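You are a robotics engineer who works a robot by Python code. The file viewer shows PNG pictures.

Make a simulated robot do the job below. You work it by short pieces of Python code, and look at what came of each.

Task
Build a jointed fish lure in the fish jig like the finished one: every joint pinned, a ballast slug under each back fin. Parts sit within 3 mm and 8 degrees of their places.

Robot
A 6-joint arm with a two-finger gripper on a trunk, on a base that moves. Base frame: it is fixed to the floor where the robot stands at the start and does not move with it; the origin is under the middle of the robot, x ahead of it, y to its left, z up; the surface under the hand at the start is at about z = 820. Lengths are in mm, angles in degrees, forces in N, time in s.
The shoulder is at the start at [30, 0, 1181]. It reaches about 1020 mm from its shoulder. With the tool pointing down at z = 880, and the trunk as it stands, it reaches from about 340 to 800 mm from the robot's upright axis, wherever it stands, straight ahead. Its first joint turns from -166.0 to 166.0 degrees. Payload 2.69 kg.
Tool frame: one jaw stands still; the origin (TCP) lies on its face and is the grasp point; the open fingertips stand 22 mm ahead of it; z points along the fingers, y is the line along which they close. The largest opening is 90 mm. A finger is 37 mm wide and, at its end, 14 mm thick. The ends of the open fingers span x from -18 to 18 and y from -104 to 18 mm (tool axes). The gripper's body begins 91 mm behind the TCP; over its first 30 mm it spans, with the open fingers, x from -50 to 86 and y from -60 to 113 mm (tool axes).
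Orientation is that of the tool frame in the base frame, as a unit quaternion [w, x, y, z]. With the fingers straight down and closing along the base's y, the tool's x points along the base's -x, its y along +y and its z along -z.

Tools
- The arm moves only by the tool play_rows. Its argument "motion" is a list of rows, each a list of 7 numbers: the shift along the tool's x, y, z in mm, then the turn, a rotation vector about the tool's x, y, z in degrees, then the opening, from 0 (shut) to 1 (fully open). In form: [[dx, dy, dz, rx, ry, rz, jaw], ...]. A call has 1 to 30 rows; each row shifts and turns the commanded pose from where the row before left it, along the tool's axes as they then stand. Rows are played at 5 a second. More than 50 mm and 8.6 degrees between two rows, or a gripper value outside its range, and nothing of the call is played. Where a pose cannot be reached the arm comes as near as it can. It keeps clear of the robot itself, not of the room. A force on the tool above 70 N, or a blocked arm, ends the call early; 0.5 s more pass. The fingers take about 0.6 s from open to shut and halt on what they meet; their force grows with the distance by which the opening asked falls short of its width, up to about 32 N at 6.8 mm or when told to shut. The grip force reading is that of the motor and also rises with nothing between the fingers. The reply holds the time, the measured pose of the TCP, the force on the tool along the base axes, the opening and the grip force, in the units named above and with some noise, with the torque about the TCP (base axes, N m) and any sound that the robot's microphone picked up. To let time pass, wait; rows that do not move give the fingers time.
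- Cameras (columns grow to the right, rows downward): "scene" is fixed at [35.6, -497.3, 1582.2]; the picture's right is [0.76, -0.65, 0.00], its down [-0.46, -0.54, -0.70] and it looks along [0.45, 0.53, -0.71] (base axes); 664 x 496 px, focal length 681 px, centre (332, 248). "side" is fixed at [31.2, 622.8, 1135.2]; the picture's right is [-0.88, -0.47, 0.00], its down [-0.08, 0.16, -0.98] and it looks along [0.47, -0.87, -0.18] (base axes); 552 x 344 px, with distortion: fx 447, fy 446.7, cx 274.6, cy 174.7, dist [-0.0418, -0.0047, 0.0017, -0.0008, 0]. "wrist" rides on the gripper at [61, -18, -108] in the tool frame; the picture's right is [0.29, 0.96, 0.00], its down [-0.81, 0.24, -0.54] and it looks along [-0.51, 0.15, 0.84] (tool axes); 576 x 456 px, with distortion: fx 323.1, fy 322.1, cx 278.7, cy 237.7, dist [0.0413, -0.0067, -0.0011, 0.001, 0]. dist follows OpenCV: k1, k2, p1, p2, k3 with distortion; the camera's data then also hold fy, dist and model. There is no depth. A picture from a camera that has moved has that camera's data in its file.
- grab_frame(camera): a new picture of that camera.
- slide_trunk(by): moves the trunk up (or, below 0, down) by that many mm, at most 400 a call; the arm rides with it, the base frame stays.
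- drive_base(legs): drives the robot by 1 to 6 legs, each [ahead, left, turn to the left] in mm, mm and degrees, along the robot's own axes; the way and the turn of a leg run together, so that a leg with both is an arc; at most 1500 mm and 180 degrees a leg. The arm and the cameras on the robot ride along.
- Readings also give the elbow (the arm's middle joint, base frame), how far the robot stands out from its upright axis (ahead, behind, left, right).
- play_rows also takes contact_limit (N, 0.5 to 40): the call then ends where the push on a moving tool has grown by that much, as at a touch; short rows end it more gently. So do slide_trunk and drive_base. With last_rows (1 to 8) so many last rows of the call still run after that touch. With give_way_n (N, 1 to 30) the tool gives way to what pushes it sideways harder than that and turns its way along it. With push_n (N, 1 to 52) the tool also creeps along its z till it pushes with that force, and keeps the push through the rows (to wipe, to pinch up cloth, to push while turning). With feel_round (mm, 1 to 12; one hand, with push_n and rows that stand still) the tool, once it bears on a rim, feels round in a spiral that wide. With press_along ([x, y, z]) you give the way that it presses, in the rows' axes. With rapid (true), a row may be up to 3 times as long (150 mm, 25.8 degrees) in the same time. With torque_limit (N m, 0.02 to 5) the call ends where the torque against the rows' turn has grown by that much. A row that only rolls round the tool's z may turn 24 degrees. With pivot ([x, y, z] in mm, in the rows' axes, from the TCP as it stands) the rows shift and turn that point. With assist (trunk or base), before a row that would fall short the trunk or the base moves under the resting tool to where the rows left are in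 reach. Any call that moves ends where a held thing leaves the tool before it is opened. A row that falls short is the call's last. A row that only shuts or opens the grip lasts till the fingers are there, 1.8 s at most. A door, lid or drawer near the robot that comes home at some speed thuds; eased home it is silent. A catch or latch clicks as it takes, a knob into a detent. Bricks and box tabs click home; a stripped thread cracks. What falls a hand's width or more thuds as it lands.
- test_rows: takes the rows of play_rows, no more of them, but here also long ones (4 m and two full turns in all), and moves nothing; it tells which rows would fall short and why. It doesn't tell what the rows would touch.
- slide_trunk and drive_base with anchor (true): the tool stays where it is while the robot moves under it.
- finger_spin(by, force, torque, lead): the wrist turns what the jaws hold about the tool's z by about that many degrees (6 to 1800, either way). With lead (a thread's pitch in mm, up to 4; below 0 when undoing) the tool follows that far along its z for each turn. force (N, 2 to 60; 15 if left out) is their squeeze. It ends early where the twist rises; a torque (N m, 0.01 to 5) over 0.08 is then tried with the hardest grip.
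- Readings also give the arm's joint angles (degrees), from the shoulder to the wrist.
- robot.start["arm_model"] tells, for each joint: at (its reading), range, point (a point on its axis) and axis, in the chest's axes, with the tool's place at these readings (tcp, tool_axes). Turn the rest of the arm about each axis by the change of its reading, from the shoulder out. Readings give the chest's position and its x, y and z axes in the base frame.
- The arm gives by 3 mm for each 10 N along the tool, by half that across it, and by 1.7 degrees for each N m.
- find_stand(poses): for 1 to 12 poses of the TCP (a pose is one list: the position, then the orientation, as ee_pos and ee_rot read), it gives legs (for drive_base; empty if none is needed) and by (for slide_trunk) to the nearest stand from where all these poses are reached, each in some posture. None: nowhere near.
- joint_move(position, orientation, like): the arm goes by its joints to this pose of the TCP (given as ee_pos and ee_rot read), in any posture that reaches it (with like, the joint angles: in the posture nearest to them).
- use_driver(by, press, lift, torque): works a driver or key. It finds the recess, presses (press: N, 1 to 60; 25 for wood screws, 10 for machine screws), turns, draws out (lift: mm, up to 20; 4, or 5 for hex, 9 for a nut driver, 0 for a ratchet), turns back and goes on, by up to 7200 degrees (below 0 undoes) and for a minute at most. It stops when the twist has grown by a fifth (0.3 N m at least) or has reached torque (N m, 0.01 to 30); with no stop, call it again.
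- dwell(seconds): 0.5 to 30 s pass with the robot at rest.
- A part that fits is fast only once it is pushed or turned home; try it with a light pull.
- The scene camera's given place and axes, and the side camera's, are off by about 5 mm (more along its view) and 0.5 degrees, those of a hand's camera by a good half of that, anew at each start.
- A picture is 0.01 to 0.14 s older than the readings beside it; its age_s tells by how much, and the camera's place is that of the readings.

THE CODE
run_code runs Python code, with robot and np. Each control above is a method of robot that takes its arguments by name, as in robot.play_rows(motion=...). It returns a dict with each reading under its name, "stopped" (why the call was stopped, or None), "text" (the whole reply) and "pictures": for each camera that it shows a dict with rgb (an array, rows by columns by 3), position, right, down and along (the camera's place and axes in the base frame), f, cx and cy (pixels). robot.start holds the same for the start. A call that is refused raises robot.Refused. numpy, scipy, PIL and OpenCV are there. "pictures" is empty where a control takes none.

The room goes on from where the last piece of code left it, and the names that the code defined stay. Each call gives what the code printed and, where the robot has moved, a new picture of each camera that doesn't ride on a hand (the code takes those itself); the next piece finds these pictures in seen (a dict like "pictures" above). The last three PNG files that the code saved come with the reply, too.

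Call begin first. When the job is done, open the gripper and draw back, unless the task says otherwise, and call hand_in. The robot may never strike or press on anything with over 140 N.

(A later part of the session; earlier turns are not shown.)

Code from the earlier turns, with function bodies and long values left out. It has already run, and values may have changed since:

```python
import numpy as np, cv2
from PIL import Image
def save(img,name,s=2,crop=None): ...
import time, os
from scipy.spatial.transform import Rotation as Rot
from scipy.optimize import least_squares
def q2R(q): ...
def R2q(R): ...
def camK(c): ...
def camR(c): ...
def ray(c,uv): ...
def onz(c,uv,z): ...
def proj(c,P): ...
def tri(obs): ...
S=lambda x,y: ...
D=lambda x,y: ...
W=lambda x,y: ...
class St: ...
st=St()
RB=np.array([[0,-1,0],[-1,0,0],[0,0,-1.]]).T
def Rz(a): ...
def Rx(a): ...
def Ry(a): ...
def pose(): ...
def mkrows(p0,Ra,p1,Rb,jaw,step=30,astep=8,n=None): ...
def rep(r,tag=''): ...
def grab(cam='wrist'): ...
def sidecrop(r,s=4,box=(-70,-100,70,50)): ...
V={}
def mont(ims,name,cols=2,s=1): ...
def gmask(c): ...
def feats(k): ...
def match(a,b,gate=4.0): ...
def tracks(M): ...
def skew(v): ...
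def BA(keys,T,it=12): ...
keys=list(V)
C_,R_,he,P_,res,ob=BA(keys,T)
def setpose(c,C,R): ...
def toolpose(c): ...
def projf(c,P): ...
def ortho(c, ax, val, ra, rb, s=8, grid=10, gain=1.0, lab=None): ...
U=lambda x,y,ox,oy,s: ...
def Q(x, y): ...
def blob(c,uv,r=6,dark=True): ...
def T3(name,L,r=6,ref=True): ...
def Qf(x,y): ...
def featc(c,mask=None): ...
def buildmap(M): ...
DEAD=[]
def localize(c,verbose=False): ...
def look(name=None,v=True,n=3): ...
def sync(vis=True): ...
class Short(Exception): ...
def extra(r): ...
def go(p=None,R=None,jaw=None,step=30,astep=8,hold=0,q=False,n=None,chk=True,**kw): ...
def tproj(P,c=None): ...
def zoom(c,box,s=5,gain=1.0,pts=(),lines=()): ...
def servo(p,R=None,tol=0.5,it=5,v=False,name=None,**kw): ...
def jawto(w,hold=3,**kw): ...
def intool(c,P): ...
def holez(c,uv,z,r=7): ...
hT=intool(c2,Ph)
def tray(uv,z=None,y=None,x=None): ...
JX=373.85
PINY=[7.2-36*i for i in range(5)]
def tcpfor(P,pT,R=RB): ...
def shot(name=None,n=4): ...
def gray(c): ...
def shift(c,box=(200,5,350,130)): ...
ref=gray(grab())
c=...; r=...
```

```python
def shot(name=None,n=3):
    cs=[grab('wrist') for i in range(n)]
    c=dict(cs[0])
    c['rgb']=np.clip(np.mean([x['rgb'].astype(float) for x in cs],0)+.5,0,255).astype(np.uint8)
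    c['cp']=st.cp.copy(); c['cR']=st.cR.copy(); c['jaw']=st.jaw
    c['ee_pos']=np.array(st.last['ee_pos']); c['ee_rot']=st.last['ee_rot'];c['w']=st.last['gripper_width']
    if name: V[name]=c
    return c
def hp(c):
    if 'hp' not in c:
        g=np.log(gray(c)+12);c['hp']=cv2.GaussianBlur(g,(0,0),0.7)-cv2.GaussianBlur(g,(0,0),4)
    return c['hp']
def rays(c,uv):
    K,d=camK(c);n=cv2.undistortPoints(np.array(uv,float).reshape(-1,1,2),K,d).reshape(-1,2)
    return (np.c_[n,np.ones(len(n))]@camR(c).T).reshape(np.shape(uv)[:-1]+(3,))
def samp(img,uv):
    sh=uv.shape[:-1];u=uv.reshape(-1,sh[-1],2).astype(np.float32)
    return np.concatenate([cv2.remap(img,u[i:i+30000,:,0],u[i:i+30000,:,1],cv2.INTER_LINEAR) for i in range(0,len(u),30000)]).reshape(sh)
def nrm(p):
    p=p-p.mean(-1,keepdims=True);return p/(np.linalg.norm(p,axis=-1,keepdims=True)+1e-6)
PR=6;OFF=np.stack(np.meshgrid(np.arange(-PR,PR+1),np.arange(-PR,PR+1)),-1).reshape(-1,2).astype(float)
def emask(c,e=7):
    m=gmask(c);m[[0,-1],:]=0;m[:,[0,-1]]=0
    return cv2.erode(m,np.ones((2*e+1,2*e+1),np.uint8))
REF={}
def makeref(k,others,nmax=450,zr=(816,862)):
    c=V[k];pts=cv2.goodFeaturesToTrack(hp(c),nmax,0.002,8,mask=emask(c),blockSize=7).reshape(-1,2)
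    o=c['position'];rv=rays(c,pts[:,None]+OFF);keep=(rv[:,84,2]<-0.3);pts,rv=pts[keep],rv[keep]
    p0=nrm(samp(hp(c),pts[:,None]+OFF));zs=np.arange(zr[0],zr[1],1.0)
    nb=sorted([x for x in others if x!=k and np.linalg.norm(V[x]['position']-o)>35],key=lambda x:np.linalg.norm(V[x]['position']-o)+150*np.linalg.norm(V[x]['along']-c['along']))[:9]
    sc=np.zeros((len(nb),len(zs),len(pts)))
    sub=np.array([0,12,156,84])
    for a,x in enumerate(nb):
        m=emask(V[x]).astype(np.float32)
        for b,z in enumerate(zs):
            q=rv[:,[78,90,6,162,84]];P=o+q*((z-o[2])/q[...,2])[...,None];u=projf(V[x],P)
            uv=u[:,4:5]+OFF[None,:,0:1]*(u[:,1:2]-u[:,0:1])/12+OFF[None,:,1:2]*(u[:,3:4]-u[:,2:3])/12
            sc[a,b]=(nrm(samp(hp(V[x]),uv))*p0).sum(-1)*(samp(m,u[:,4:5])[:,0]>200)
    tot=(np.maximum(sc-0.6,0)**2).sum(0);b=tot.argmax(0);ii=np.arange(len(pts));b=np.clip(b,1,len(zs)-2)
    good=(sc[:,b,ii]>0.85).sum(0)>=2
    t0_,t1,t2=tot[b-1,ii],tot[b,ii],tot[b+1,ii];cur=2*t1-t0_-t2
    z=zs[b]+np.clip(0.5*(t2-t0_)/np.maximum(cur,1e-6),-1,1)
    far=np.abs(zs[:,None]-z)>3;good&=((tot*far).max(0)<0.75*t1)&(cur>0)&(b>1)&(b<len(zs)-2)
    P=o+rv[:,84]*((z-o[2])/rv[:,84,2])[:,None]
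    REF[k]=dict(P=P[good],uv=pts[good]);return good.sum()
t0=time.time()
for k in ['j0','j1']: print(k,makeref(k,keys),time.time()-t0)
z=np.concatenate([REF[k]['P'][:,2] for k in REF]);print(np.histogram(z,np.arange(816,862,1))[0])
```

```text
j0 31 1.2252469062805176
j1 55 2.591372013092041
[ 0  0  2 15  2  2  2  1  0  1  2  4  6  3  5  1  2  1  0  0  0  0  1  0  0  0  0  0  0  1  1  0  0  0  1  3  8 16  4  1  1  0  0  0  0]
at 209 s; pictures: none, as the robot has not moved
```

```python
t0=time.time()
for k in keys:
    if k[0] in 'jsh' : print(k,makeref(k,keys,700,(814,875)),end='; ')
    elif k[0] in 'ab': print(k,makeref(k,keys,500,(814,875)),end='; ')
print(time.time()-t0)
SR=6;OFS=np.stack(np.meshgrid(np.arange(-PR-SR,PR+SR+1),np.arange(-PR-SR,PR+SR+1)),-1).reshape(-1,2).astype(float)
def patchobs(c,nref=7):
    m=emask(c,5);h=hp(c);out=[]
    ks=sorted(REF,key=lambda x:np.linalg.norm(V[x]['position']-c['position'])+100*np.linalg.norm(V[x]['along']-c['along']))[:nref]
    o=c['position']
    for k in ks:
        P=REF[k]['P'];ok=np.ones(len(P),bool)
        for lo,hi in DEAD: ok&=~np.all((P>lo)&(P<hi),1)
        P=P[ok];u=projf(c,P);ui=np.round(u).astype(int)
        ok=(ui[:,0]>PR+SR)&(ui[:,0]<575-PR-SR)&(ui[:,1]>PR+SR)&(ui[:,1]<455-PR-SR)&(((P-o)@c['along'])>50);P,u,ui=P[ok],u[ok],ui[ok]
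        ok=m[ui[:,1],ui[:,0]]>0;P,u,ui=P[ok],u[ok],ui[ok]
        if not len(P): continue
        rv=rays(c,u[:,None]+OFF);X=o+rv*((P[:,2:3]-o[2])/rv[...,2])[...,None]
        Tm=samp(hp(V[k]),projf(V[k],X)).reshape(-1,2*PR+1,2*PR+1)
        for i in range(len(P)):
            win=h[ui[i,1]-PR-SR:ui[i,1]+PR+SR+1,ui[i,0]-PR-SR:ui[i,0]+PR+SR+1]
            s=cv2.matchTemplate(win,Tm[i],cv2.TM_CCOEFF_NORMED);y,x=np.unravel_index(s.argmax(),s.shape)
            if s[y,x]<0.8 or not(0<x<2*SR and 0<y<2*SR): continue
            g=np.array([s[y,x+1]-s[y,x-1],s[y+1,x]-s[y-1,x]])/2
            hxy=(s[y+1,x+1]+s[y-1,x-1]-s[y+1,x-1]-s[y-1,x+1])/4
            Hs=-np.array([[s[y,x+1]+s[y,x-1]-2*s[y,x],hxy],[hxy,s[y+1,x]+s[y-1,x]-2*s[y,x]]])
            ev=np.linalg.eigvalsh(Hs)
            if ev[0]<0.01: continue
            d=np.linalg.solve(Hs,g)
            if np.abs(d).max()>1.2: continue
            S_=np.linalg.inv(Hs)*(1.02-s[y,x])*0.15+np.eye(2)*(0.2**2+(0.003*np.linalg.norm(V[k]['position']-o))**2)
            out.append((P[i],ui[i]+[x-SR,y-SR]+d,S_))
    return out
loc_sift=localize
def localize(c,verbose=False):
    loc_sift(c);Cs,Rs,sds=c['position'].copy(),camR(c),c['sd'].copy()
    ob=patchobs(c);c['np']=0
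    if len(ob)>=4:
        P=np.array([o[0] for o in ob]);uv=np.array([o[1] for o in ob]);Wt=np.linalg.inv(np.linalg.cholesky(np.array([o[2] for o in ob])))
        C0,R0_=c['raw'];C0=C0+R0_@he[:3];R0_=R0_@Rot.from_rotvec(he[3:]).as_matrix()
        K,d=camK(c);n=cv2.undistortPoints(uv.reshape(-1,1,2),K,d).reshape(-1,2)
        x=np.r_[Cs-C0,np.degrees(Rot.from_matrix(R0_.T@Rs).as_rotvec())];xs=x.copy()
        def res(x):
            X=(P-C0-x[:3])@(R0_@Rot.from_rotvec(np.radians(x[3:])).as_matrix())
            return np.einsum('nij,nj->ni',Wt,(X[:,:2]/X[:,2:]-n)*323)
        for sc_ in (6,3,2,1.5,1.5,1.5):
            w=0.7/np.sqrt(1+(np.linalg.norm(res(x),axis=1)/sc_)**2)
            o=least_squares(lambda x:np.r_[(res(x)*w[:,None]).ravel(),(x-xs)/sds],x,method='lm');x=o.x
        setpose(c,C0+x[:3],R0_@Rot.from_rotvec(np.radians(x[3:])).as_matrix())
        c['inl']=np.linalg.norm(res(x),axis=1)<2.5;c['np']=int(c['inl'].sum());c['sd']=np.sqrt(np.diag(np.linalg.inv(o.jac.T@o.jac)));c['puv']=uv
        c['tcp'],c['tR']=toolpose(c)
    if verbose: print('  loc n',c['nin'],c['np'],len(ob),'sd',c['sd'][:3],'tcp',c['tcp'],'-cp',c['tcp']-c['cp'],'rot',np.degrees(Rot.from_matrix(c['tR']@c['cR'].T).as_rotvec()))
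    return c
t0=time.time();c=look();print(time.time()-t0)
im=zoom(c,(0,0,576,456),2,1.3,pts=c['puv'][c['inl']]);Image.fromarray(im).save('a.png')
for i in range(4):
    robot.slide_trunk(by=2);st.last=robot.slide_trunk(by=-2);robot.dwell(seconds=0.5);c=look()
```

```text
j0 37; j1 61; j2 67; j3 56; s0 67; s1 111; s2 122; s3 150; s4 155; s5 140; a0 163; a1 115; a2 130; a3 92; a4 97; b0 101; b1 83; b2 109; b3 109; b4 101; h0 60; h1 93; h2 52; h3 31; h4 66; h5 73; 50.48348379135132
  loc n 9 10 19 sd [0.23 0.19 0.31] tcp [362.45  18.25 919.34] -cp [ 0.39 -0.08 -0.34] rot [0.01 0.08 0.03]
3.0796711444854736
  loc n 10 9 15 sd [0.2  0.18 0.31] tcp [362.31  18.2  918.76] -cp [ 0.25 -0.13 -0.92] rot [-0.02  0.04 -0.03]
  loc n 12 11 22 sd [0.2  0.17 0.3 ] tcp [362.23  18.12 919.14] -cp [ 0.18 -0.22 -0.54] rot [ 0.02  0.04 -0.01]
  loc n 8 11 20 sd [0.2  0.19 0.32] tcp [362.53  18.1  919.33] -cp [ 0.48 -0.23 -0.35] rot [ 0.04  0.04 -0.03]
  loc n 11 9 18 sd [0.21 0.17 0.34] tcp [362.29  18.93 919.63] -cp [ 0.24  0.6  -0.05] rot [0.02 0.   0.01]
at 216 s; pictures: scene, side, a.png
```

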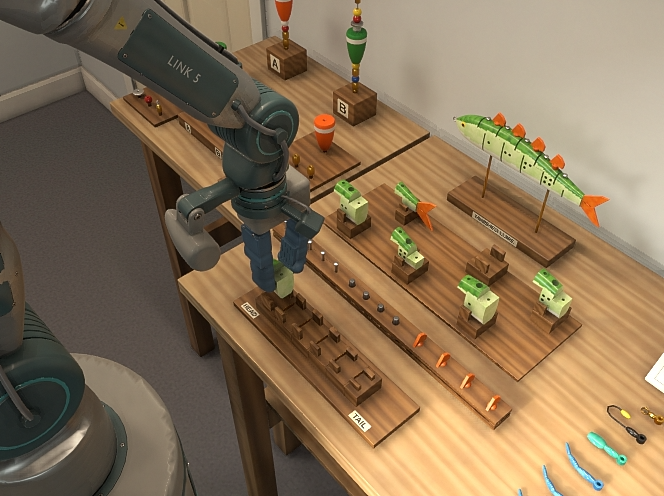

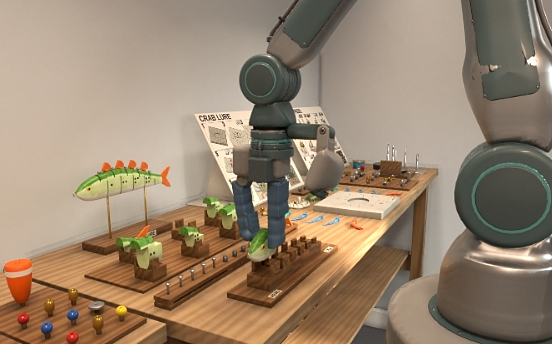

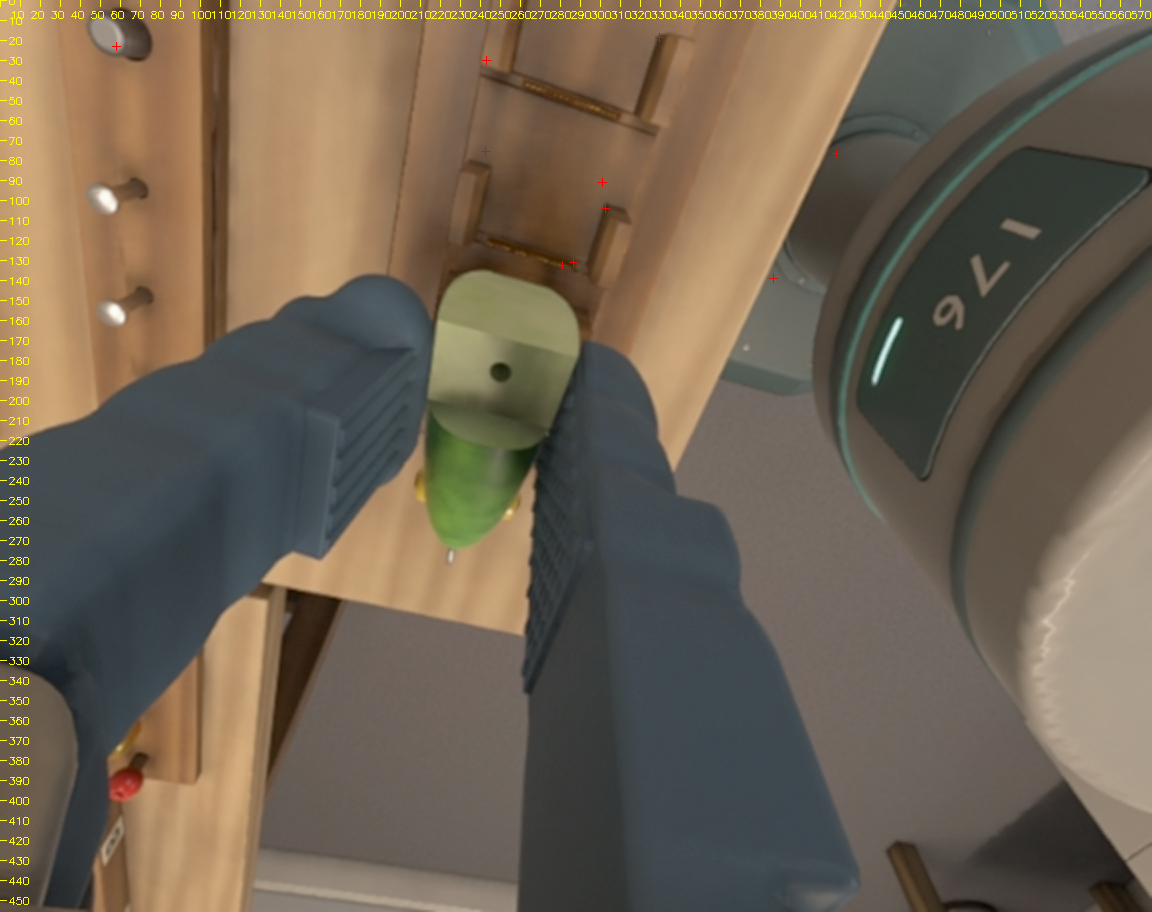

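```python
def servo(p,R=None,tol=0.5,it=6,v=False,name=None,**kw):
    p=np.array(p,float);R=st.cR.copy() if R is None else R
    tol=np.ones(3)*tol
    for i in range(it):
        r=go(p,R,hold=2,q=True,**kw)
        c=look(name,v=False)
        e=c['tcp']-p;er=np.degrees(Rot.from_matrix(c['tR']@R.T).as_rotvec())
        if v: print('   it',i,e)
        if r['stopped']: st.cp=c['tcp'].copy();break
        if np.abs(er).max()>0.6: st.cR=c['tR'].copy()
        elif np.all(np.abs(e)<tol): st.cp=p+e*0.5;break
        st.cp=p+e*(1.0 if np.abs(e).max()>1.5 else 0.7)
    print('servo',c['tcp'],'e',e,'rot',er,'n',c['nin'],c['np'],'sd',c['sd'][:3].max().round(2),'it',i,'F',r.get('mean force',r['contact_force']),'w',r['gripper_width'])
    return c
def force(t=0.6):
    r=robot.dwell(seconds=t);st.last=r;return np.array(r.get('mean force',r['contact_force']))
def trunk(by,cl=None,lk=True,name=None):
    r=robot.slide_trunk(by=float(by),**({'contact_limit':cl} if cl else {}));st.last=r
    ex=extra(r);F=force();c=None
    if r['stopped']: st.cp[2]=r['ee_pos'][2]-0.7
    else: st.cp[2]+=by
    if lk:
        c=look(name,v=False)
        if r['stopped']: st.cp[2]=c['tcp'][2]
    print('trunk',round(by,2),'tcp',c['tcp'] if lk else st.last['ee_pos'],'F',F,'T',st.last['wrist_torque'],'w',st.last['gripper_width'],'g',st.last['grip_force'],r['stopped'] or '',ex or '')
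    return c,F,r
tg=tcpfor([JX,PINY[0]+0.4,888.3],hT)
c=servo(tg+[0,0,20],RB,tol=(0.35,0.4,1))
c,F,r=trunk(-8,4);c,F,r=trunk(-6,4)
save(c['rgb'],'a.png',2)
```

```text
servo [361.3   17.76 915.93] e [-0.1  -0.07  0.49] rot [ 0.35  0.13 -0.21] n 9 8 sd 0.31 it 2 F [-0.09, -0.01, -1.01] w 26.5
trunk -8 tcp [361.06  17.65 907.18] F [ 0.14  0.28 -0.36] T [-0.06, 0.03, 0.03] w 26.5 g 17.3  
trunk -6 tcp [361.69  17.71 901.49] F [ 0.17  0.13 -0.44] T [0.01, 0.0, 0.02] w 26.5 g 18.0
at 222 s; pictures: scene, side, a.png
```

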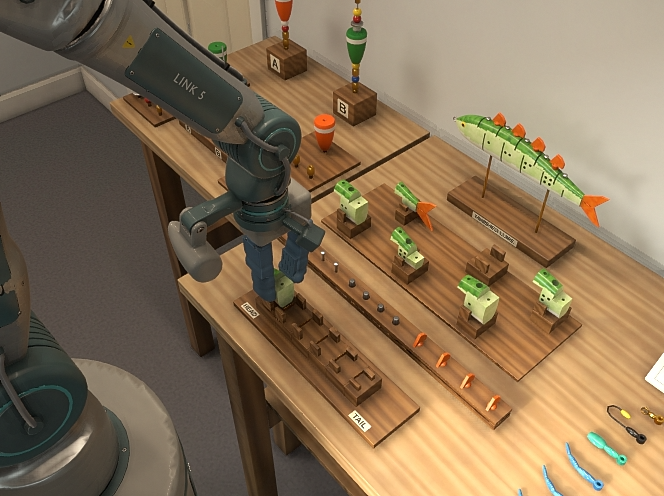

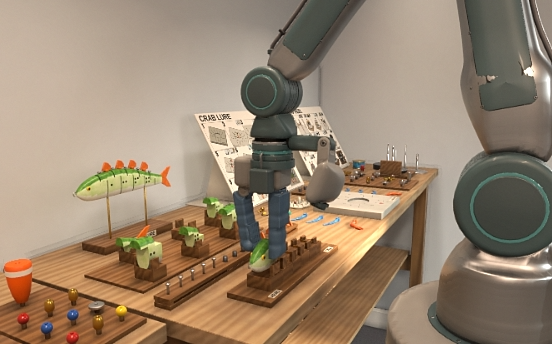

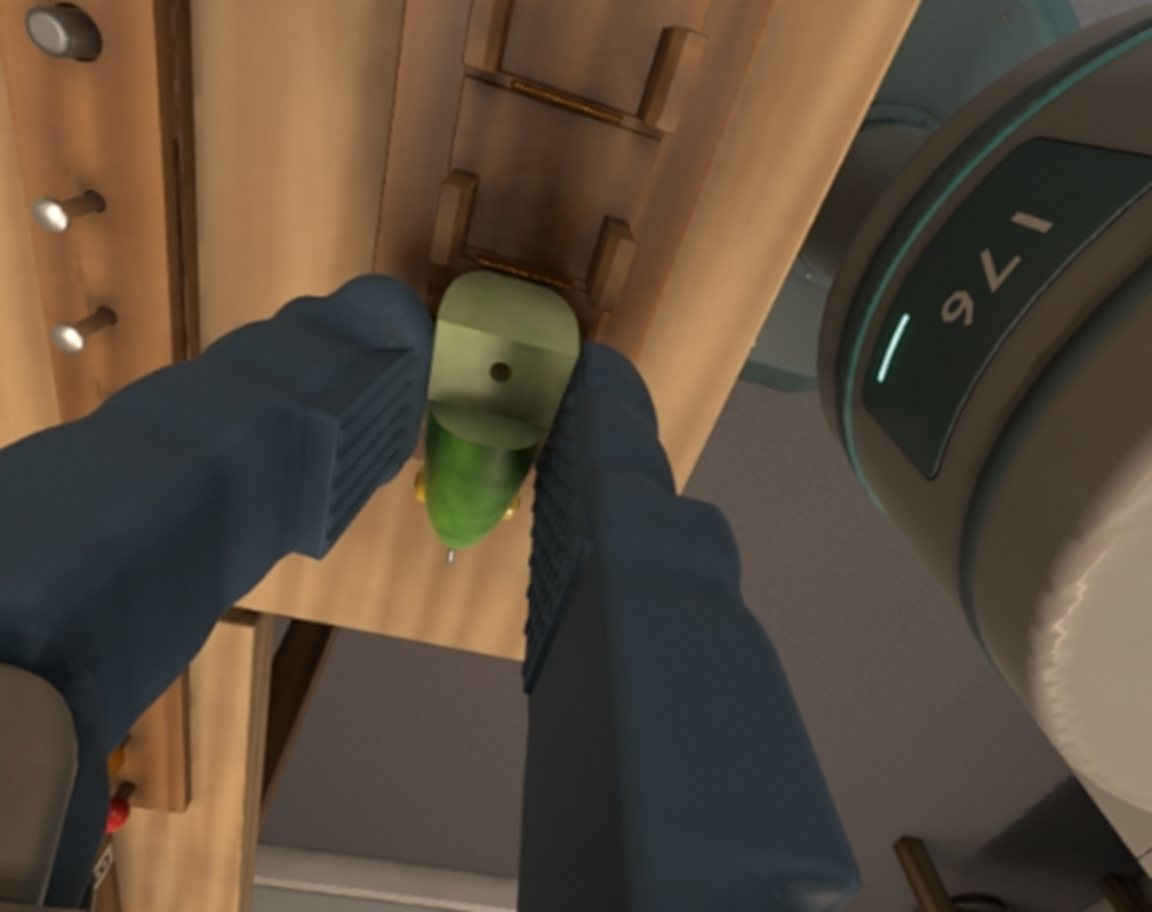

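```python
for by in (-3,-2,-1,-1,-1):
    c,F,r=trunk(by,4)
    if F[2]>1.2 or r['stopped']: break
print(blob(c,(249.5,185.5),7),c['tcp']+c['tR']@hT)
save(c['rgb'],'a.png',4,(170,80,350,300))
```

```text
trunk -3 tcp [361.04  17.52 898.7 ] F [-0.02  0.3  -0.74] T [0.01, -0.02, -0.01] w 26.5 g 17.4  
trunk -2 tcp [361.7   17.61 895.93] F [-2.12  0.31 -0.02] T [-0.02, 0.06, 0.02] w 26.5 g 17.9  
trunk -1 tcp [361.07  17.64 896.03] F [ 0.29 -0.13 -0.4 ] T [0.0, -0.01, 0.0] w 26.5 g 18.0  
trunk -1 tcp [361.53  18.02 894.88] F [-2.15  0.1   0.38] T [0.01, 0.09, 0.01] w 26.5 g 18.0 the force on the tool changed by as much as was asked; the commanded pose is now the measured one ['stopped: the force on the tool changed by as much as was asked; the commanded pose is now the measured one']
(np.float64(250.2675714978187), np.float64(185.7237033446437)) [373.9    7.77 887.63]
at 227 s; pictures: scene, side, a.png
```

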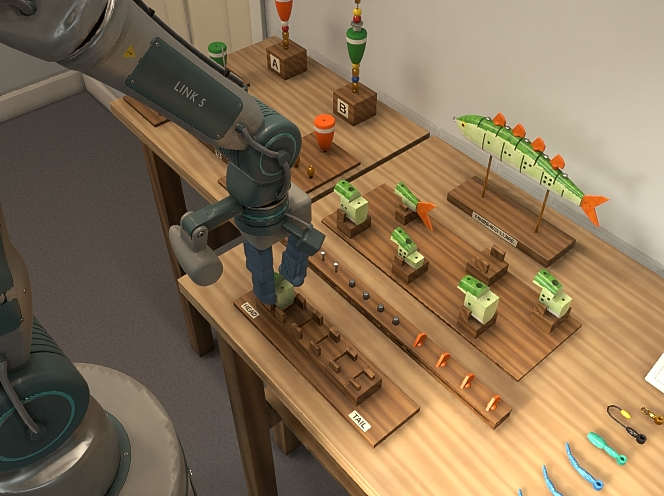

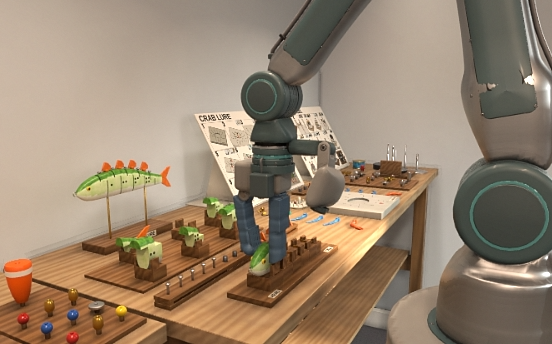

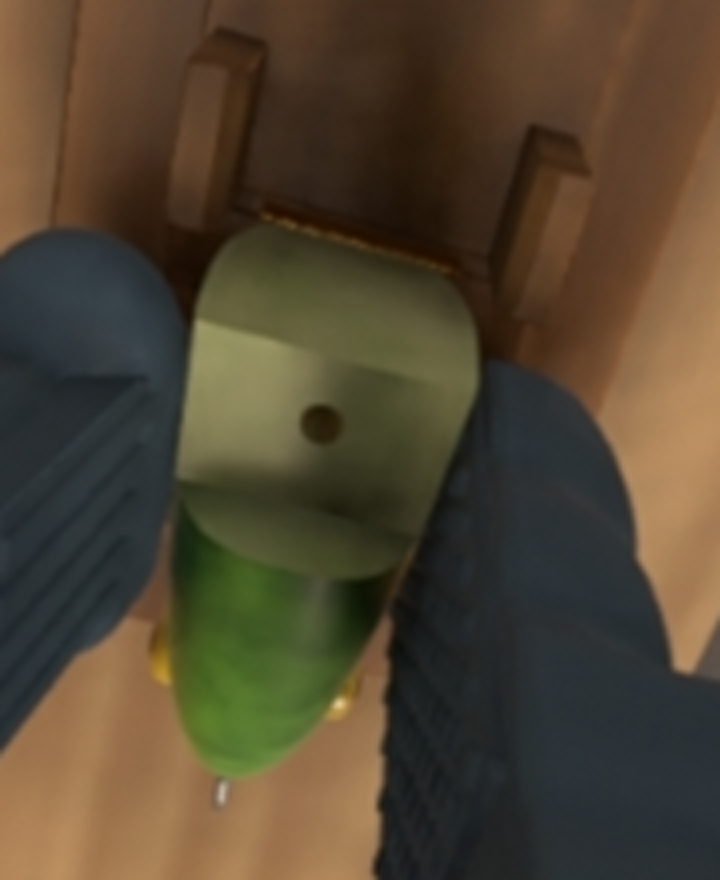

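```python
st.cp=c['tcp'].copy()
go(st.cp+[-0.4,-0.3,0],hold=2,q=True);print(force())
for by in (-0.7,-0.7,-0.7):
    c,F,r=trunk(by,5)
    if F[2]>1.2 or r['stopped']: break
print(blob(c,(249.5,185.5),7),c['tcp']+c['tR']@hT)
```

```text
[-0.09  0.45  0.23]
trunk -0.7 tcp [360.74  17.4  894.95] F [-0.59  1.98  0.04] T [0.09, 0.03, 0.0] w 26.5 g 17.7  
trunk -0.7 tcp [361.    17.3  894.86] F [-1.07  2.52  2.84] T [0.05, 0.05, 0.01] w 26.5 g 17.5  
(np.float64(250.3154902889626), np.float64(185.70701089531028)) [373.41   7.1  887.6 ]
at 231 s; pictures: scene, side
```

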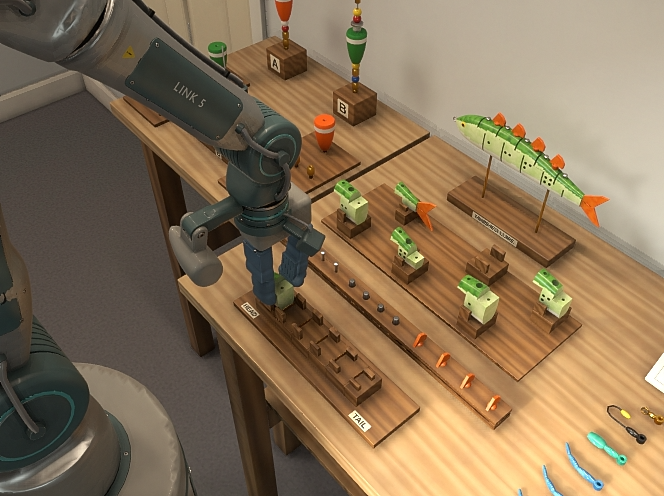

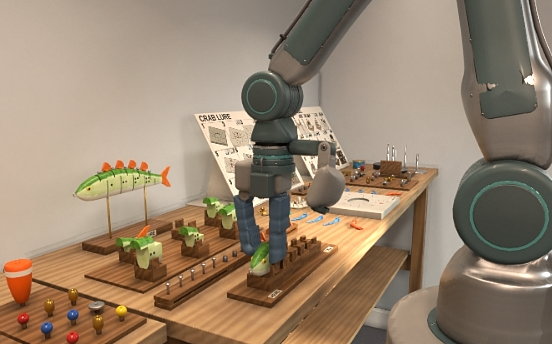

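```python
def trunkhome():
    d=90+st.last['trunk travel left (down, up)'][0]
    if abs(d)>3:
        r=robot.slide_trunk(by=float(d));st.last=r;st.cp[2]+=d
def release(w=38,back=2.5,up=45):
    jawto(w,hold=2,q=True)
    go(st.cp+st.cR@[0,back,0],hold=1,q=True,contact_limit=5)
    go(st.cp+[0,0,up],step=10,q=True,contact_limit=6)
release();trunkhome();jawto(70);sync()
c=servo([352,5,935],RB,tol=2,name='headin')
print(onz(c,blob(c,proj(c,[JX,7.2,887.7])[0],7),887.7))
Image.fromarray(ortho(c,'z',887.7,(80,-30),(345,405),10,gain=1.2)).save('a.png')
```

```text
t 237.5 p [357.3  19.  961.2] err [-1.33  1.28  1.72] rerr [ 0.49  0.32 -0.24] F [0.2, -0.1, -0.3] w 69.7 g 0.0 stop None 
servo [351.73   4.95 934.14] e [-0.27 -0.05 -0.86] rot [-0.28 -0.02 -0.12] n 74 63 sd 0.21 it 0 F [-0.1, -1.03, -1.04] w 69.7
[373.88   7.39 887.7 ]
at 238 s; pictures: scene, side, a.png
```

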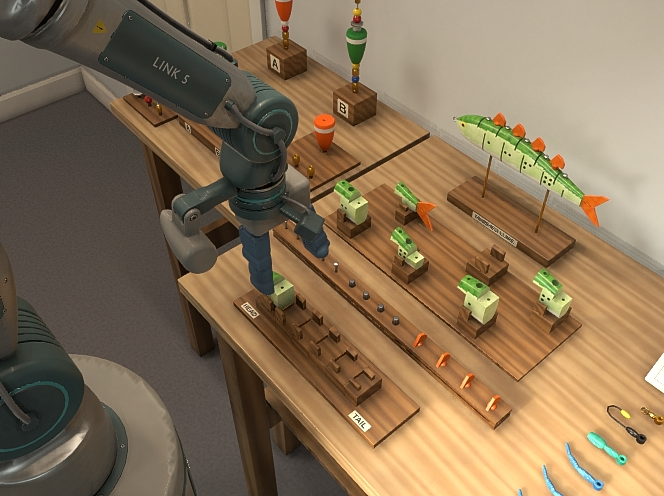

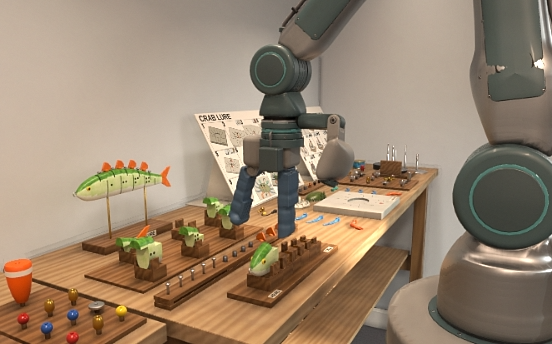

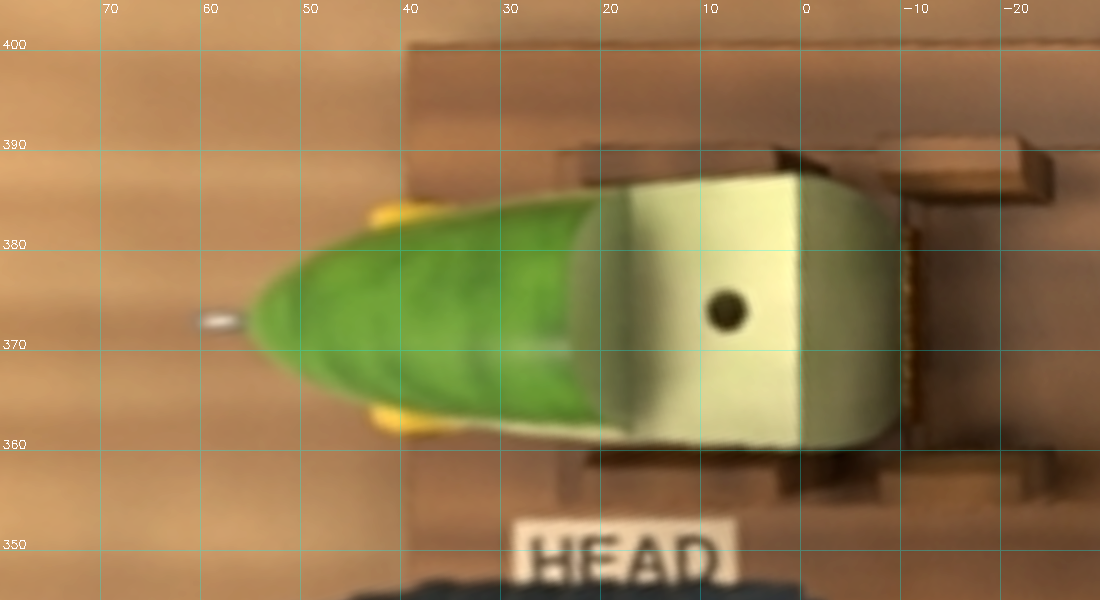

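```python
def blobP(c,P,d):
    uv=proj(c,P)[0];r=int(np.ceil(d*0.5*323/np.linalg.norm(np.array(P)-c['position'])*1.45))+1
    return blob(c,uv,r)
def holes(cs,Ps,ds):
    out=[]
    for P,d in zip(Ps,ds):
        obs=[]
        for c in cs:
            uv=proj(c,P)[0]
            if 12<uv[0]<564 and 12<uv[1]<444 and gmask(c)[int(uv[1]),int(uv[0])]+1: obs.append((c,blobP(c,P,d)))
        X,e=tri(obs) if len(obs)>1 else (onz(obs[0][0],obs[0][1],P[2]),[]);print('   hole',X,e,[onz(c,uv,P[2])[:2].round(2).tolist() for c,uv in obs]);out.append(X)
    return np.array(out)
SEG={1:np.array([[569.5,-148.8,898.2],[569.6,-166.8,900.5],[569.9,-185,888.5]]),
     2:np.array([[568.1,106.5,902.0],[568.3,88.5,900.9],[568.3,70.5,885.0]]),
     3:np.array([[655.1,-208.6,899],[654.9,-226.8,895],[655.1,-244.6,877.5]]),
     4:np.array([[568.8,-18.6,890.2],[568.8,-36.6,883.8],[568.9,-54.7,866.5]])}
HD=[4.6,10,4.4]
go([380,0,975]);go([553,-150,960],jaw=0.52)
ca=servo([553,-140,935],RB,tol=2)
cb=servo([554.3,-177,925],RB,tol=0.8)
cc=servo([554.6,-177,891],RB,tol=0.7,contact_limit=4,step=12)
holes([ca,cb,cc],SEG[1],HD)
mont([zoom(c,(150,60,330,300),3,1.3,pts=proj(c,SEG[1])) for c in (ca,cb,cc)],'a.png',3)
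```

```text
t 239.1 p [378.7   1.2 974.3] err [-1.3  1.2 -0.7] rerr [-0.24  0.08 -0.16] F [0.4, 0.4, -0.6] w 69.7 g 0.1 stop None 
 t 241.5 p [ 551.4 -151.   960.6] err [-1.6 -1.   0.6] rerr [-0.32  0.16  0.  ] F [1.2, 0.1, -0.3] w 46.9 g 0.0 stop None 
servo [ 552.46 -141.31  934.13] e [-0.54 -1.31 -0.87] rot [-0.36  0.06 -0.15] n 201 264 sd 0.1 it 0 F [0.4, -0.21, -0.9] w 46.9
servo [ 554.24 -176.81  924.32] e [-0.06  0.19 -0.68] rot [-0.32  0.1  -0.16] n 194 248 sd 0.1 it 1 F [-0.09, 0.62, 0.04] w 46.9
servo [ 555.21 -177.2   891.14] e [ 0.61 -0.2   0.14] rot [-0.3   0.14 -0.14] n 114 197 sd 0.11 it 1 F [0.04, -0.1, -0.12] w 46.9
code39:11: RuntimeWarning: overflow encountered in scalar add
  if 12<uv[0]<564 and 12<uv[1]<444 and gmask(c)[int(uv[1]),int(uv[0])]+1: obs.append((c,blobP(c,P,d)))
Traceback (most recent call last):
  File "code39", line 23, in <module>
    holes([ca,cb,cc],SEG[1],HD)
    ~~~~~^^^^^^^^^^^^^^^^^^^^^^
  File "code39", line 12, in holes
    X,e=tri(obs) if len(obs)>1 else (onz(obs[0][0],obs[0][1],P[2]),[]);print('   hole',X,e,[onz(c,uv,P[2])[:2].round(2).tolist() for c,uv in obs]);out.append(X)
                                         ~~~^^^
IndexError: list index out of range
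at 247 s; pictures: scene, side
```

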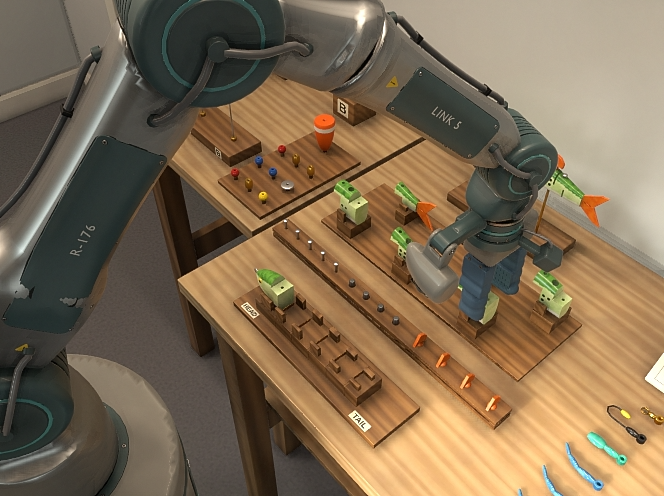

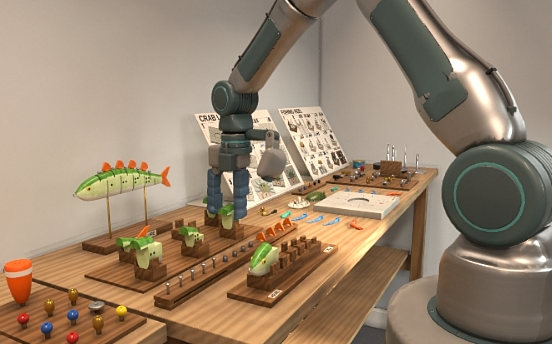

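```python
def holes(cs,Ps,ds):
    out=[]
    for P,d in zip(Ps,ds):
        obs=[]
        for c in cs:
            uv=proj(c,P)[0]
            if 12<uv[0]<564 and 12<uv[1]<444: obs.append((c,blobP(c,P,d)))
        X,e=tri(obs) if len(obs)>1 else (onz(obs[0][0],obs[0][1],P[2]),[]);print('   hole',X,e,[onz(c,uv,P[2])[:2].round(2).tolist() for c,uv in obs]);out.append(X)
    return np.array(out)
X=holes([ca,cb,cc],SEG[1],HD)
mont([zoom(c,(150,60,330,330),3,1.3,pts=proj(c,X)) for c in (ca,cb,cc)],'a.png',3)
```

```text
hole [ 569.31 -148.89  898.05] [0.2, 0.1, 0.2] [[569.21, -148.93], [569.35, -149.02], [569.38, -148.98]]
   hole [ 570.15 -170.58  904.94] [1.8, 1.5, 2.3] [[569.48, -169.79], [570.14, -167.46], [570.84, -167.97]]
   hole [ 569.57 -185.68  893.31] [0.5, 1.2, 1.1] [[569.61, -184.94], [569.55, -184.48], [569.49, -182.84]]
at 247 s; pictures: a.png
```

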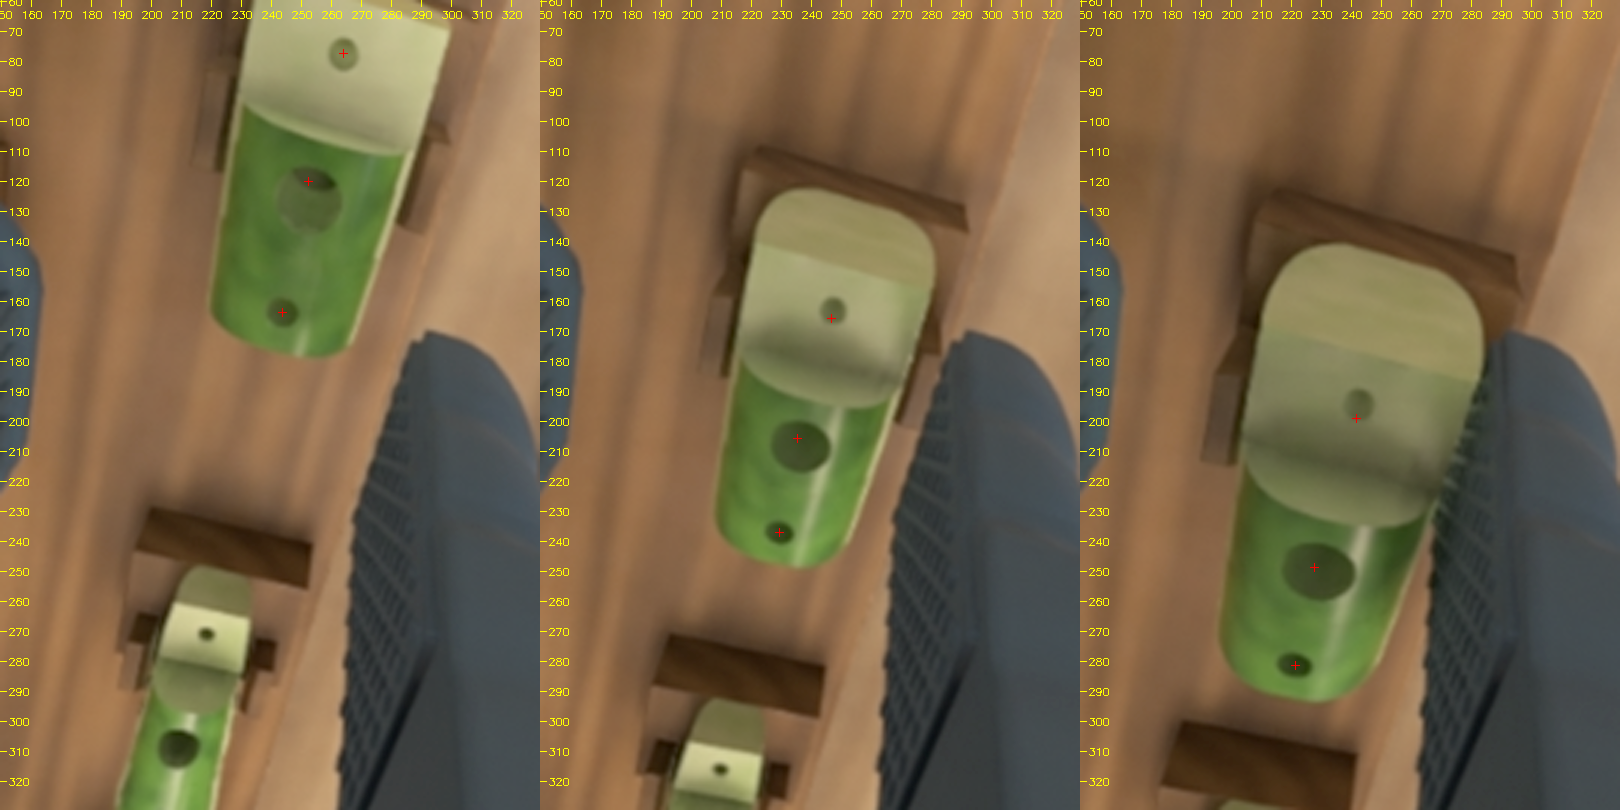

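```python
from scipy.optimize import minimize
from scipy.ndimage import map_coordinates
TH=np.linspace(0,2*np.pi,48,endpoint=False);CIR=np.c_[np.cos(TH),np.sin(TH),0*TH]
def lg(c):
    if 'lg' not in c: c['lg']=cv2.GaussianBlur(np.log(gray(c)+12),(0,0),0.5)
    return c['lg']
def rimscore(c,P,d,slope=0,sign=1,mask=None,cap=0.25,dr=0.45):
    P=np.array(P,float);ci=CIR.copy();ci[:,2]=slope*ci[:,1]
    if mask is not None: ci=ci[mask]
    X=P[...,None,None,:]+np.array([d/2-dr,d/2+dr])[:,None,None]*ci
    uv=projf(c,X);v=map_coordinates(lg(c),[uv[...,1],uv[...,0]],order=1,mode='nearest')
    g=sign*(v[...,1,:]-v[...,0,:]);return (cap*np.tanh(g/cap)).mean(-1)
def rim(c,P,d,slope=0,rng=2.5,**kw):
    P=np.array(P,float);g=np.arange(-rng,rng+.01,0.25);G=np.stack(np.meshgrid(g,g,[0.]),-1).reshape(-1,3)
    s=rimscore(c,P+G,d,slope,**kw);x0=G[s.argmax()][:2]
    o=minimize(lambda x:-rimscore(c,P+[x[0],x[1],0],d+np.clip(x[2],-.5,.5),slope,**kw),[x0[0],x0[1],0],method='Nelder-Mead',options=dict(xatol=.01,fatol=1e-6,initial_simplex=np.array([x0[0],x0[1],0])+np.vstack([np.zeros(3),np.eye(3)*.2])))
    return P+[o.x[0],o.x[1],0],d+np.clip(o.x[2],-.5,.5),-o.fun
def circ(c,P,d,slope=0):
    ci=np.vstack([CIR,CIR[:1]]);ci[:,2]=slope*ci[:,1];return projf(c,np.array(P)+ci*d/2)
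SL={1:[-0.15,-0.08,0],2:[0,0.08,0],3:[0.17,0.25,0],4:[0.33,0.36,0],5:[0.3]}
def holes(cs,Ps,ds,sl=(0,0,0),v=True):
    out=[]
    for P,d,s in zip(Ps,ds,sl):
        obs=[];dd=[]
        for c in cs:
            uv=proj(c,P)[0]
            if 12<uv[0]<564 and 12<uv[1]<444:
                X,d1,sc_=rim(c,P,d,s);obs.append((c,proj(c,X)[0]));dd.append(np.round([X[0],X[1],d1,sc_],2).tolist())
        X,e=tri(obs) if len(obs)>1 else (onz(obs[0][0],obs[0][1],P[2]),[])
        if v: print('   hole',X,e,dd)
        out.append(X)
    return np.array(out)
X=holes([ca,cb,cc,V['a4'],V['b1']],SEG[1],HD,SL[1]);SEG[1]=X
cd=servo([556.6,-177,890.7],RB,tol=(0.4,1,0.8),contact_limit=4)
jawto(33,q=True);jawto(27.5,q=True);r=jawto(23);print(r.get('mean force'))
ce=look();X=holes([ce],SEG[1],HD,SL[1]);sT=np.array([intool(ce,x) for x in X]);print(sT)
mont([zoom(c,(150,100,330,330),4,1.3,lines=[circ(c,x,d,s) for x,d,s in zip(XX,HD,SL[1])]) for c,XX in ((cd,SEG[1]),(ce,X))],'a.png',2)
```

```text
hole [ 569.32 -148.75  897.97] [0.2, 0.1, 0.1, 0.3, 0.1] [[569.22, -148.85, 4.71, 0.2], [569.25, -148.9, 4.56, 0.23], [569.31, -148.92, 4.56, 0.24], [569.45, -148.99, 4.42, 0.23], [569.42, -148.75, 4.3, 0.25]]
   hole [ 569.36 -166.88  900.37] [0.5, 0.2, 0.2, 0.1, 0.3] [[569.23, -167.08, 9.5, 0.12], [569.36, -166.86, 9.5, 0.21], [569.4, -166.92, 9.5, 0.21], [569.37, -167.02, 9.5, 0.23], [569.46, -166.8, 9.5, 0.23]]
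   hole [ 569.56 -184.93  887.88] [0.1, 0.0, 0.2, 0.2, 0.1] [[569.58, -184.99, 4.22, 0.22], [569.54, -185.15, 3.93, 0.21], [569.51, -185.23, 3.9, 0.18], [569.56, -185.22, 3.9, 0.22], [569.75, -184.94, 3.9, 0.24]]
servo [ 556.8  -177.21  890.89] e [ 0.2  -0.21  0.19] rot [-0.32  0.11 -0.15] n 106 188 sd 0.11 it 0 F [0.32, -0.18, 0.03] w 46.9
 t 251.3 p [ 556.3 -177.3  891.3] err [-0.4  -0.19  0.51] rerr [-0.08 -0.24 -0.16] F [0.4, -0.3, 1.8] w 27.7 g 18.6 stop None 
[-0.1, 0.26, 1.03]
  loc n 82 156 179 sd [0.12 0.09 0.12] tcp [ 556.77 -177.24  890.8 ] -cp [ 0.07 -0.13  0.01] rot [-0.1  -0.22 -0.11]
   hole [ 570.   -148.74  897.97] [] [[570.0, -148.74, 4.59, 0.24]]
   hole [ 570.   -166.83  900.37] [] [[570.0, -166.83, 9.5, 0.21]]
   hole [ 570.11 -184.98  887.88] [] [[570.11, -184.98, 3.9, 0.17]]
[[-28.51 -13.2   -7.16]
 [-10.42 -13.24  -9.54]
 [  7.71 -13.34   2.99]]
at 251 s; pictures: scene, side, a.png
```

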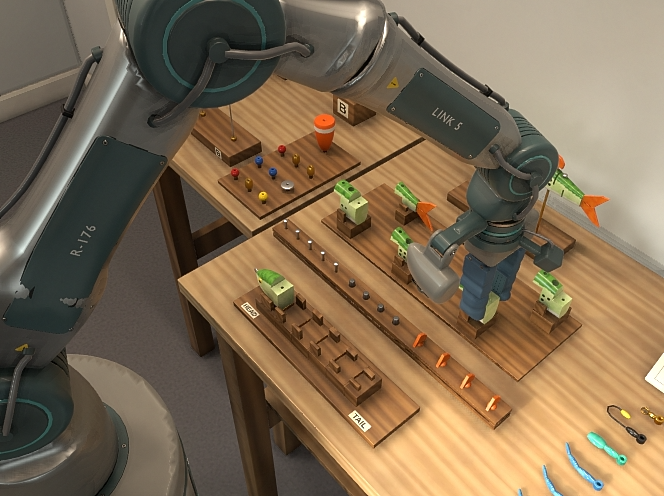

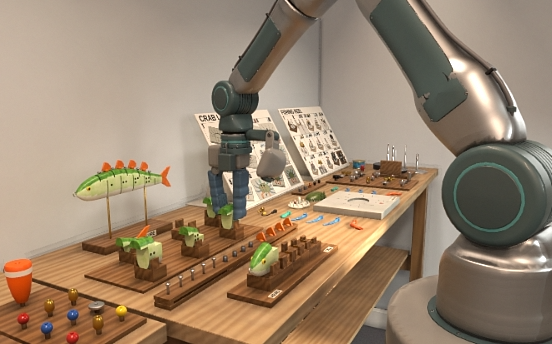

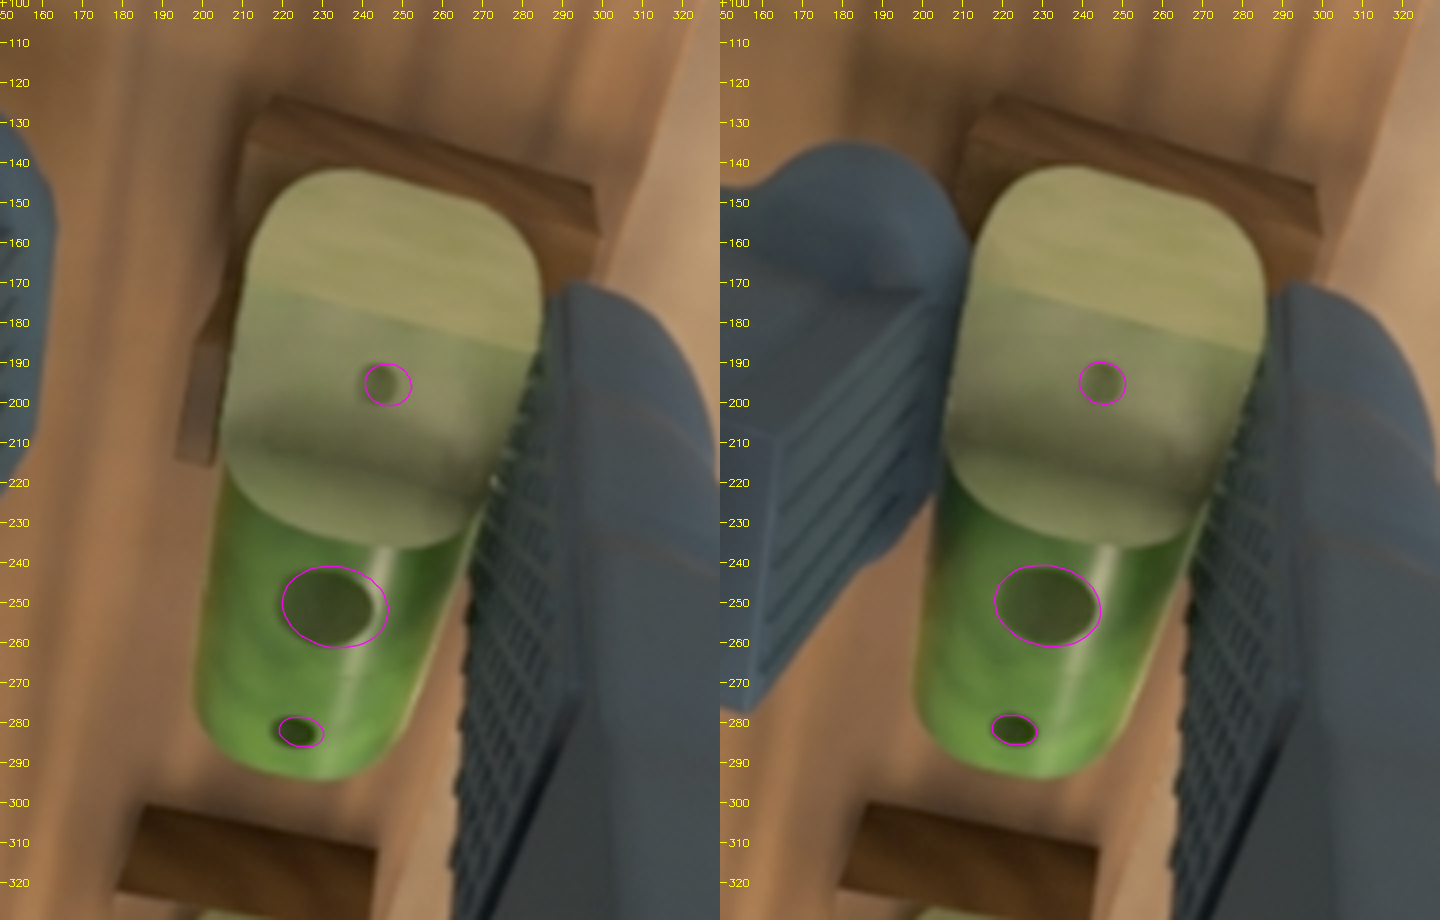

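```python
HD=[4.5,9.4,4.2]
DZ=4.2
def lift(h1=22,h2=50):
    go(st.cp+[0,0,h1],step=5,contact_limit=8,q=True)
    if st.last['stopped']: raise Short('lift')
    go(st.cp+[0,0,h2],hold=2,q=True)
def inhand(c,sT,ds,sl):
    X=holes([c],[c['tcp']+c['tR']@p for p in sT],ds,sl,v=False);n=np.array([intool(c,x) for x in X]);print('in-hand change',(n-sT).round(2).tolist());return n
def segtarget(sT,i):
    # returns tcp and R that put front/rear holes on the jig's pins
    d=RB@(sT[0]-sT[2]);yaw=np.degrees(np.arctan2(d[0],d[1]));R=Rz(yaw)@RB
    mid=np.array([JX,PINY[i-1]-18,(SEG[i][0,2]+SEG[i][2,2])/2+DZ]);return mid-R@((sT[0]+sT[2])/2),R,yaw
JX=373.85;PINY=[7.3-36*i for i in range(5)]
DEAD.append((np.array([552,-196,849]),np.array([587,-138,910])))
lift();c=look();sT=inhand(c,sT,HD,SL[1])
tg,Rg,yaw=segtarget(sT,1);print(tg,yaw)
go(tg+[0,0,70]);c=servo(tg+[0,0,42],Rg,tol=(0.5,0.5,1.5))
c=servo(tg+[0,0,21],Rg,tol=(0.3,0.3,1.5),contact_limit=4,step=21)
mont([ortho(c,'z',853,(30,-90),(345,405),8,gain=1.4),ortho(V['j1'],'z',853,(30,-90),(345,405),8,gain=1.4)],'a.png',1)
save(c['rgb'],'b.png',2)
```

```text
loc n 205 221 237 sd [0.13 0.08 0.11] tcp [ 555.76 -177.19  962.76] -cp [-0.94 -0.08 -0.03] rot [-0.06 -0.17 -0.11]
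in-hand change [[-0.03, 0.0, -0.0], [-0.02, -0.14, 0.0], [0.04, -0.02, 0.0]]
[360.52 -21.03 895.04] -0.26196460521991094
 t 256.7 p [358.2 -21.  963.2] err [-2.32  0.03 -1.84] rerr [-0.08 -0.08 -0.16] F [0.4, 0.7, -1.2] w 27.7 g 18.9 stop None 
servo [360.75 -21.17 937.79] e [ 0.23 -0.14  0.75] rot [-0.13 -0.22  0.16] n 14 24 sd 0.3 it 2 F [0.69, -0.23, -0.64] w 27.7
servo [360.75 -20.86 915.35] e [ 0.23  0.18 -0.69] rot [-0.07 -0.14  0.13] n 9 15 sd 0.26 it 0 F [0.19, 0.11, -0.47] w 27.7
at 261 s; pictures: scene, side, a.png, b.png
```

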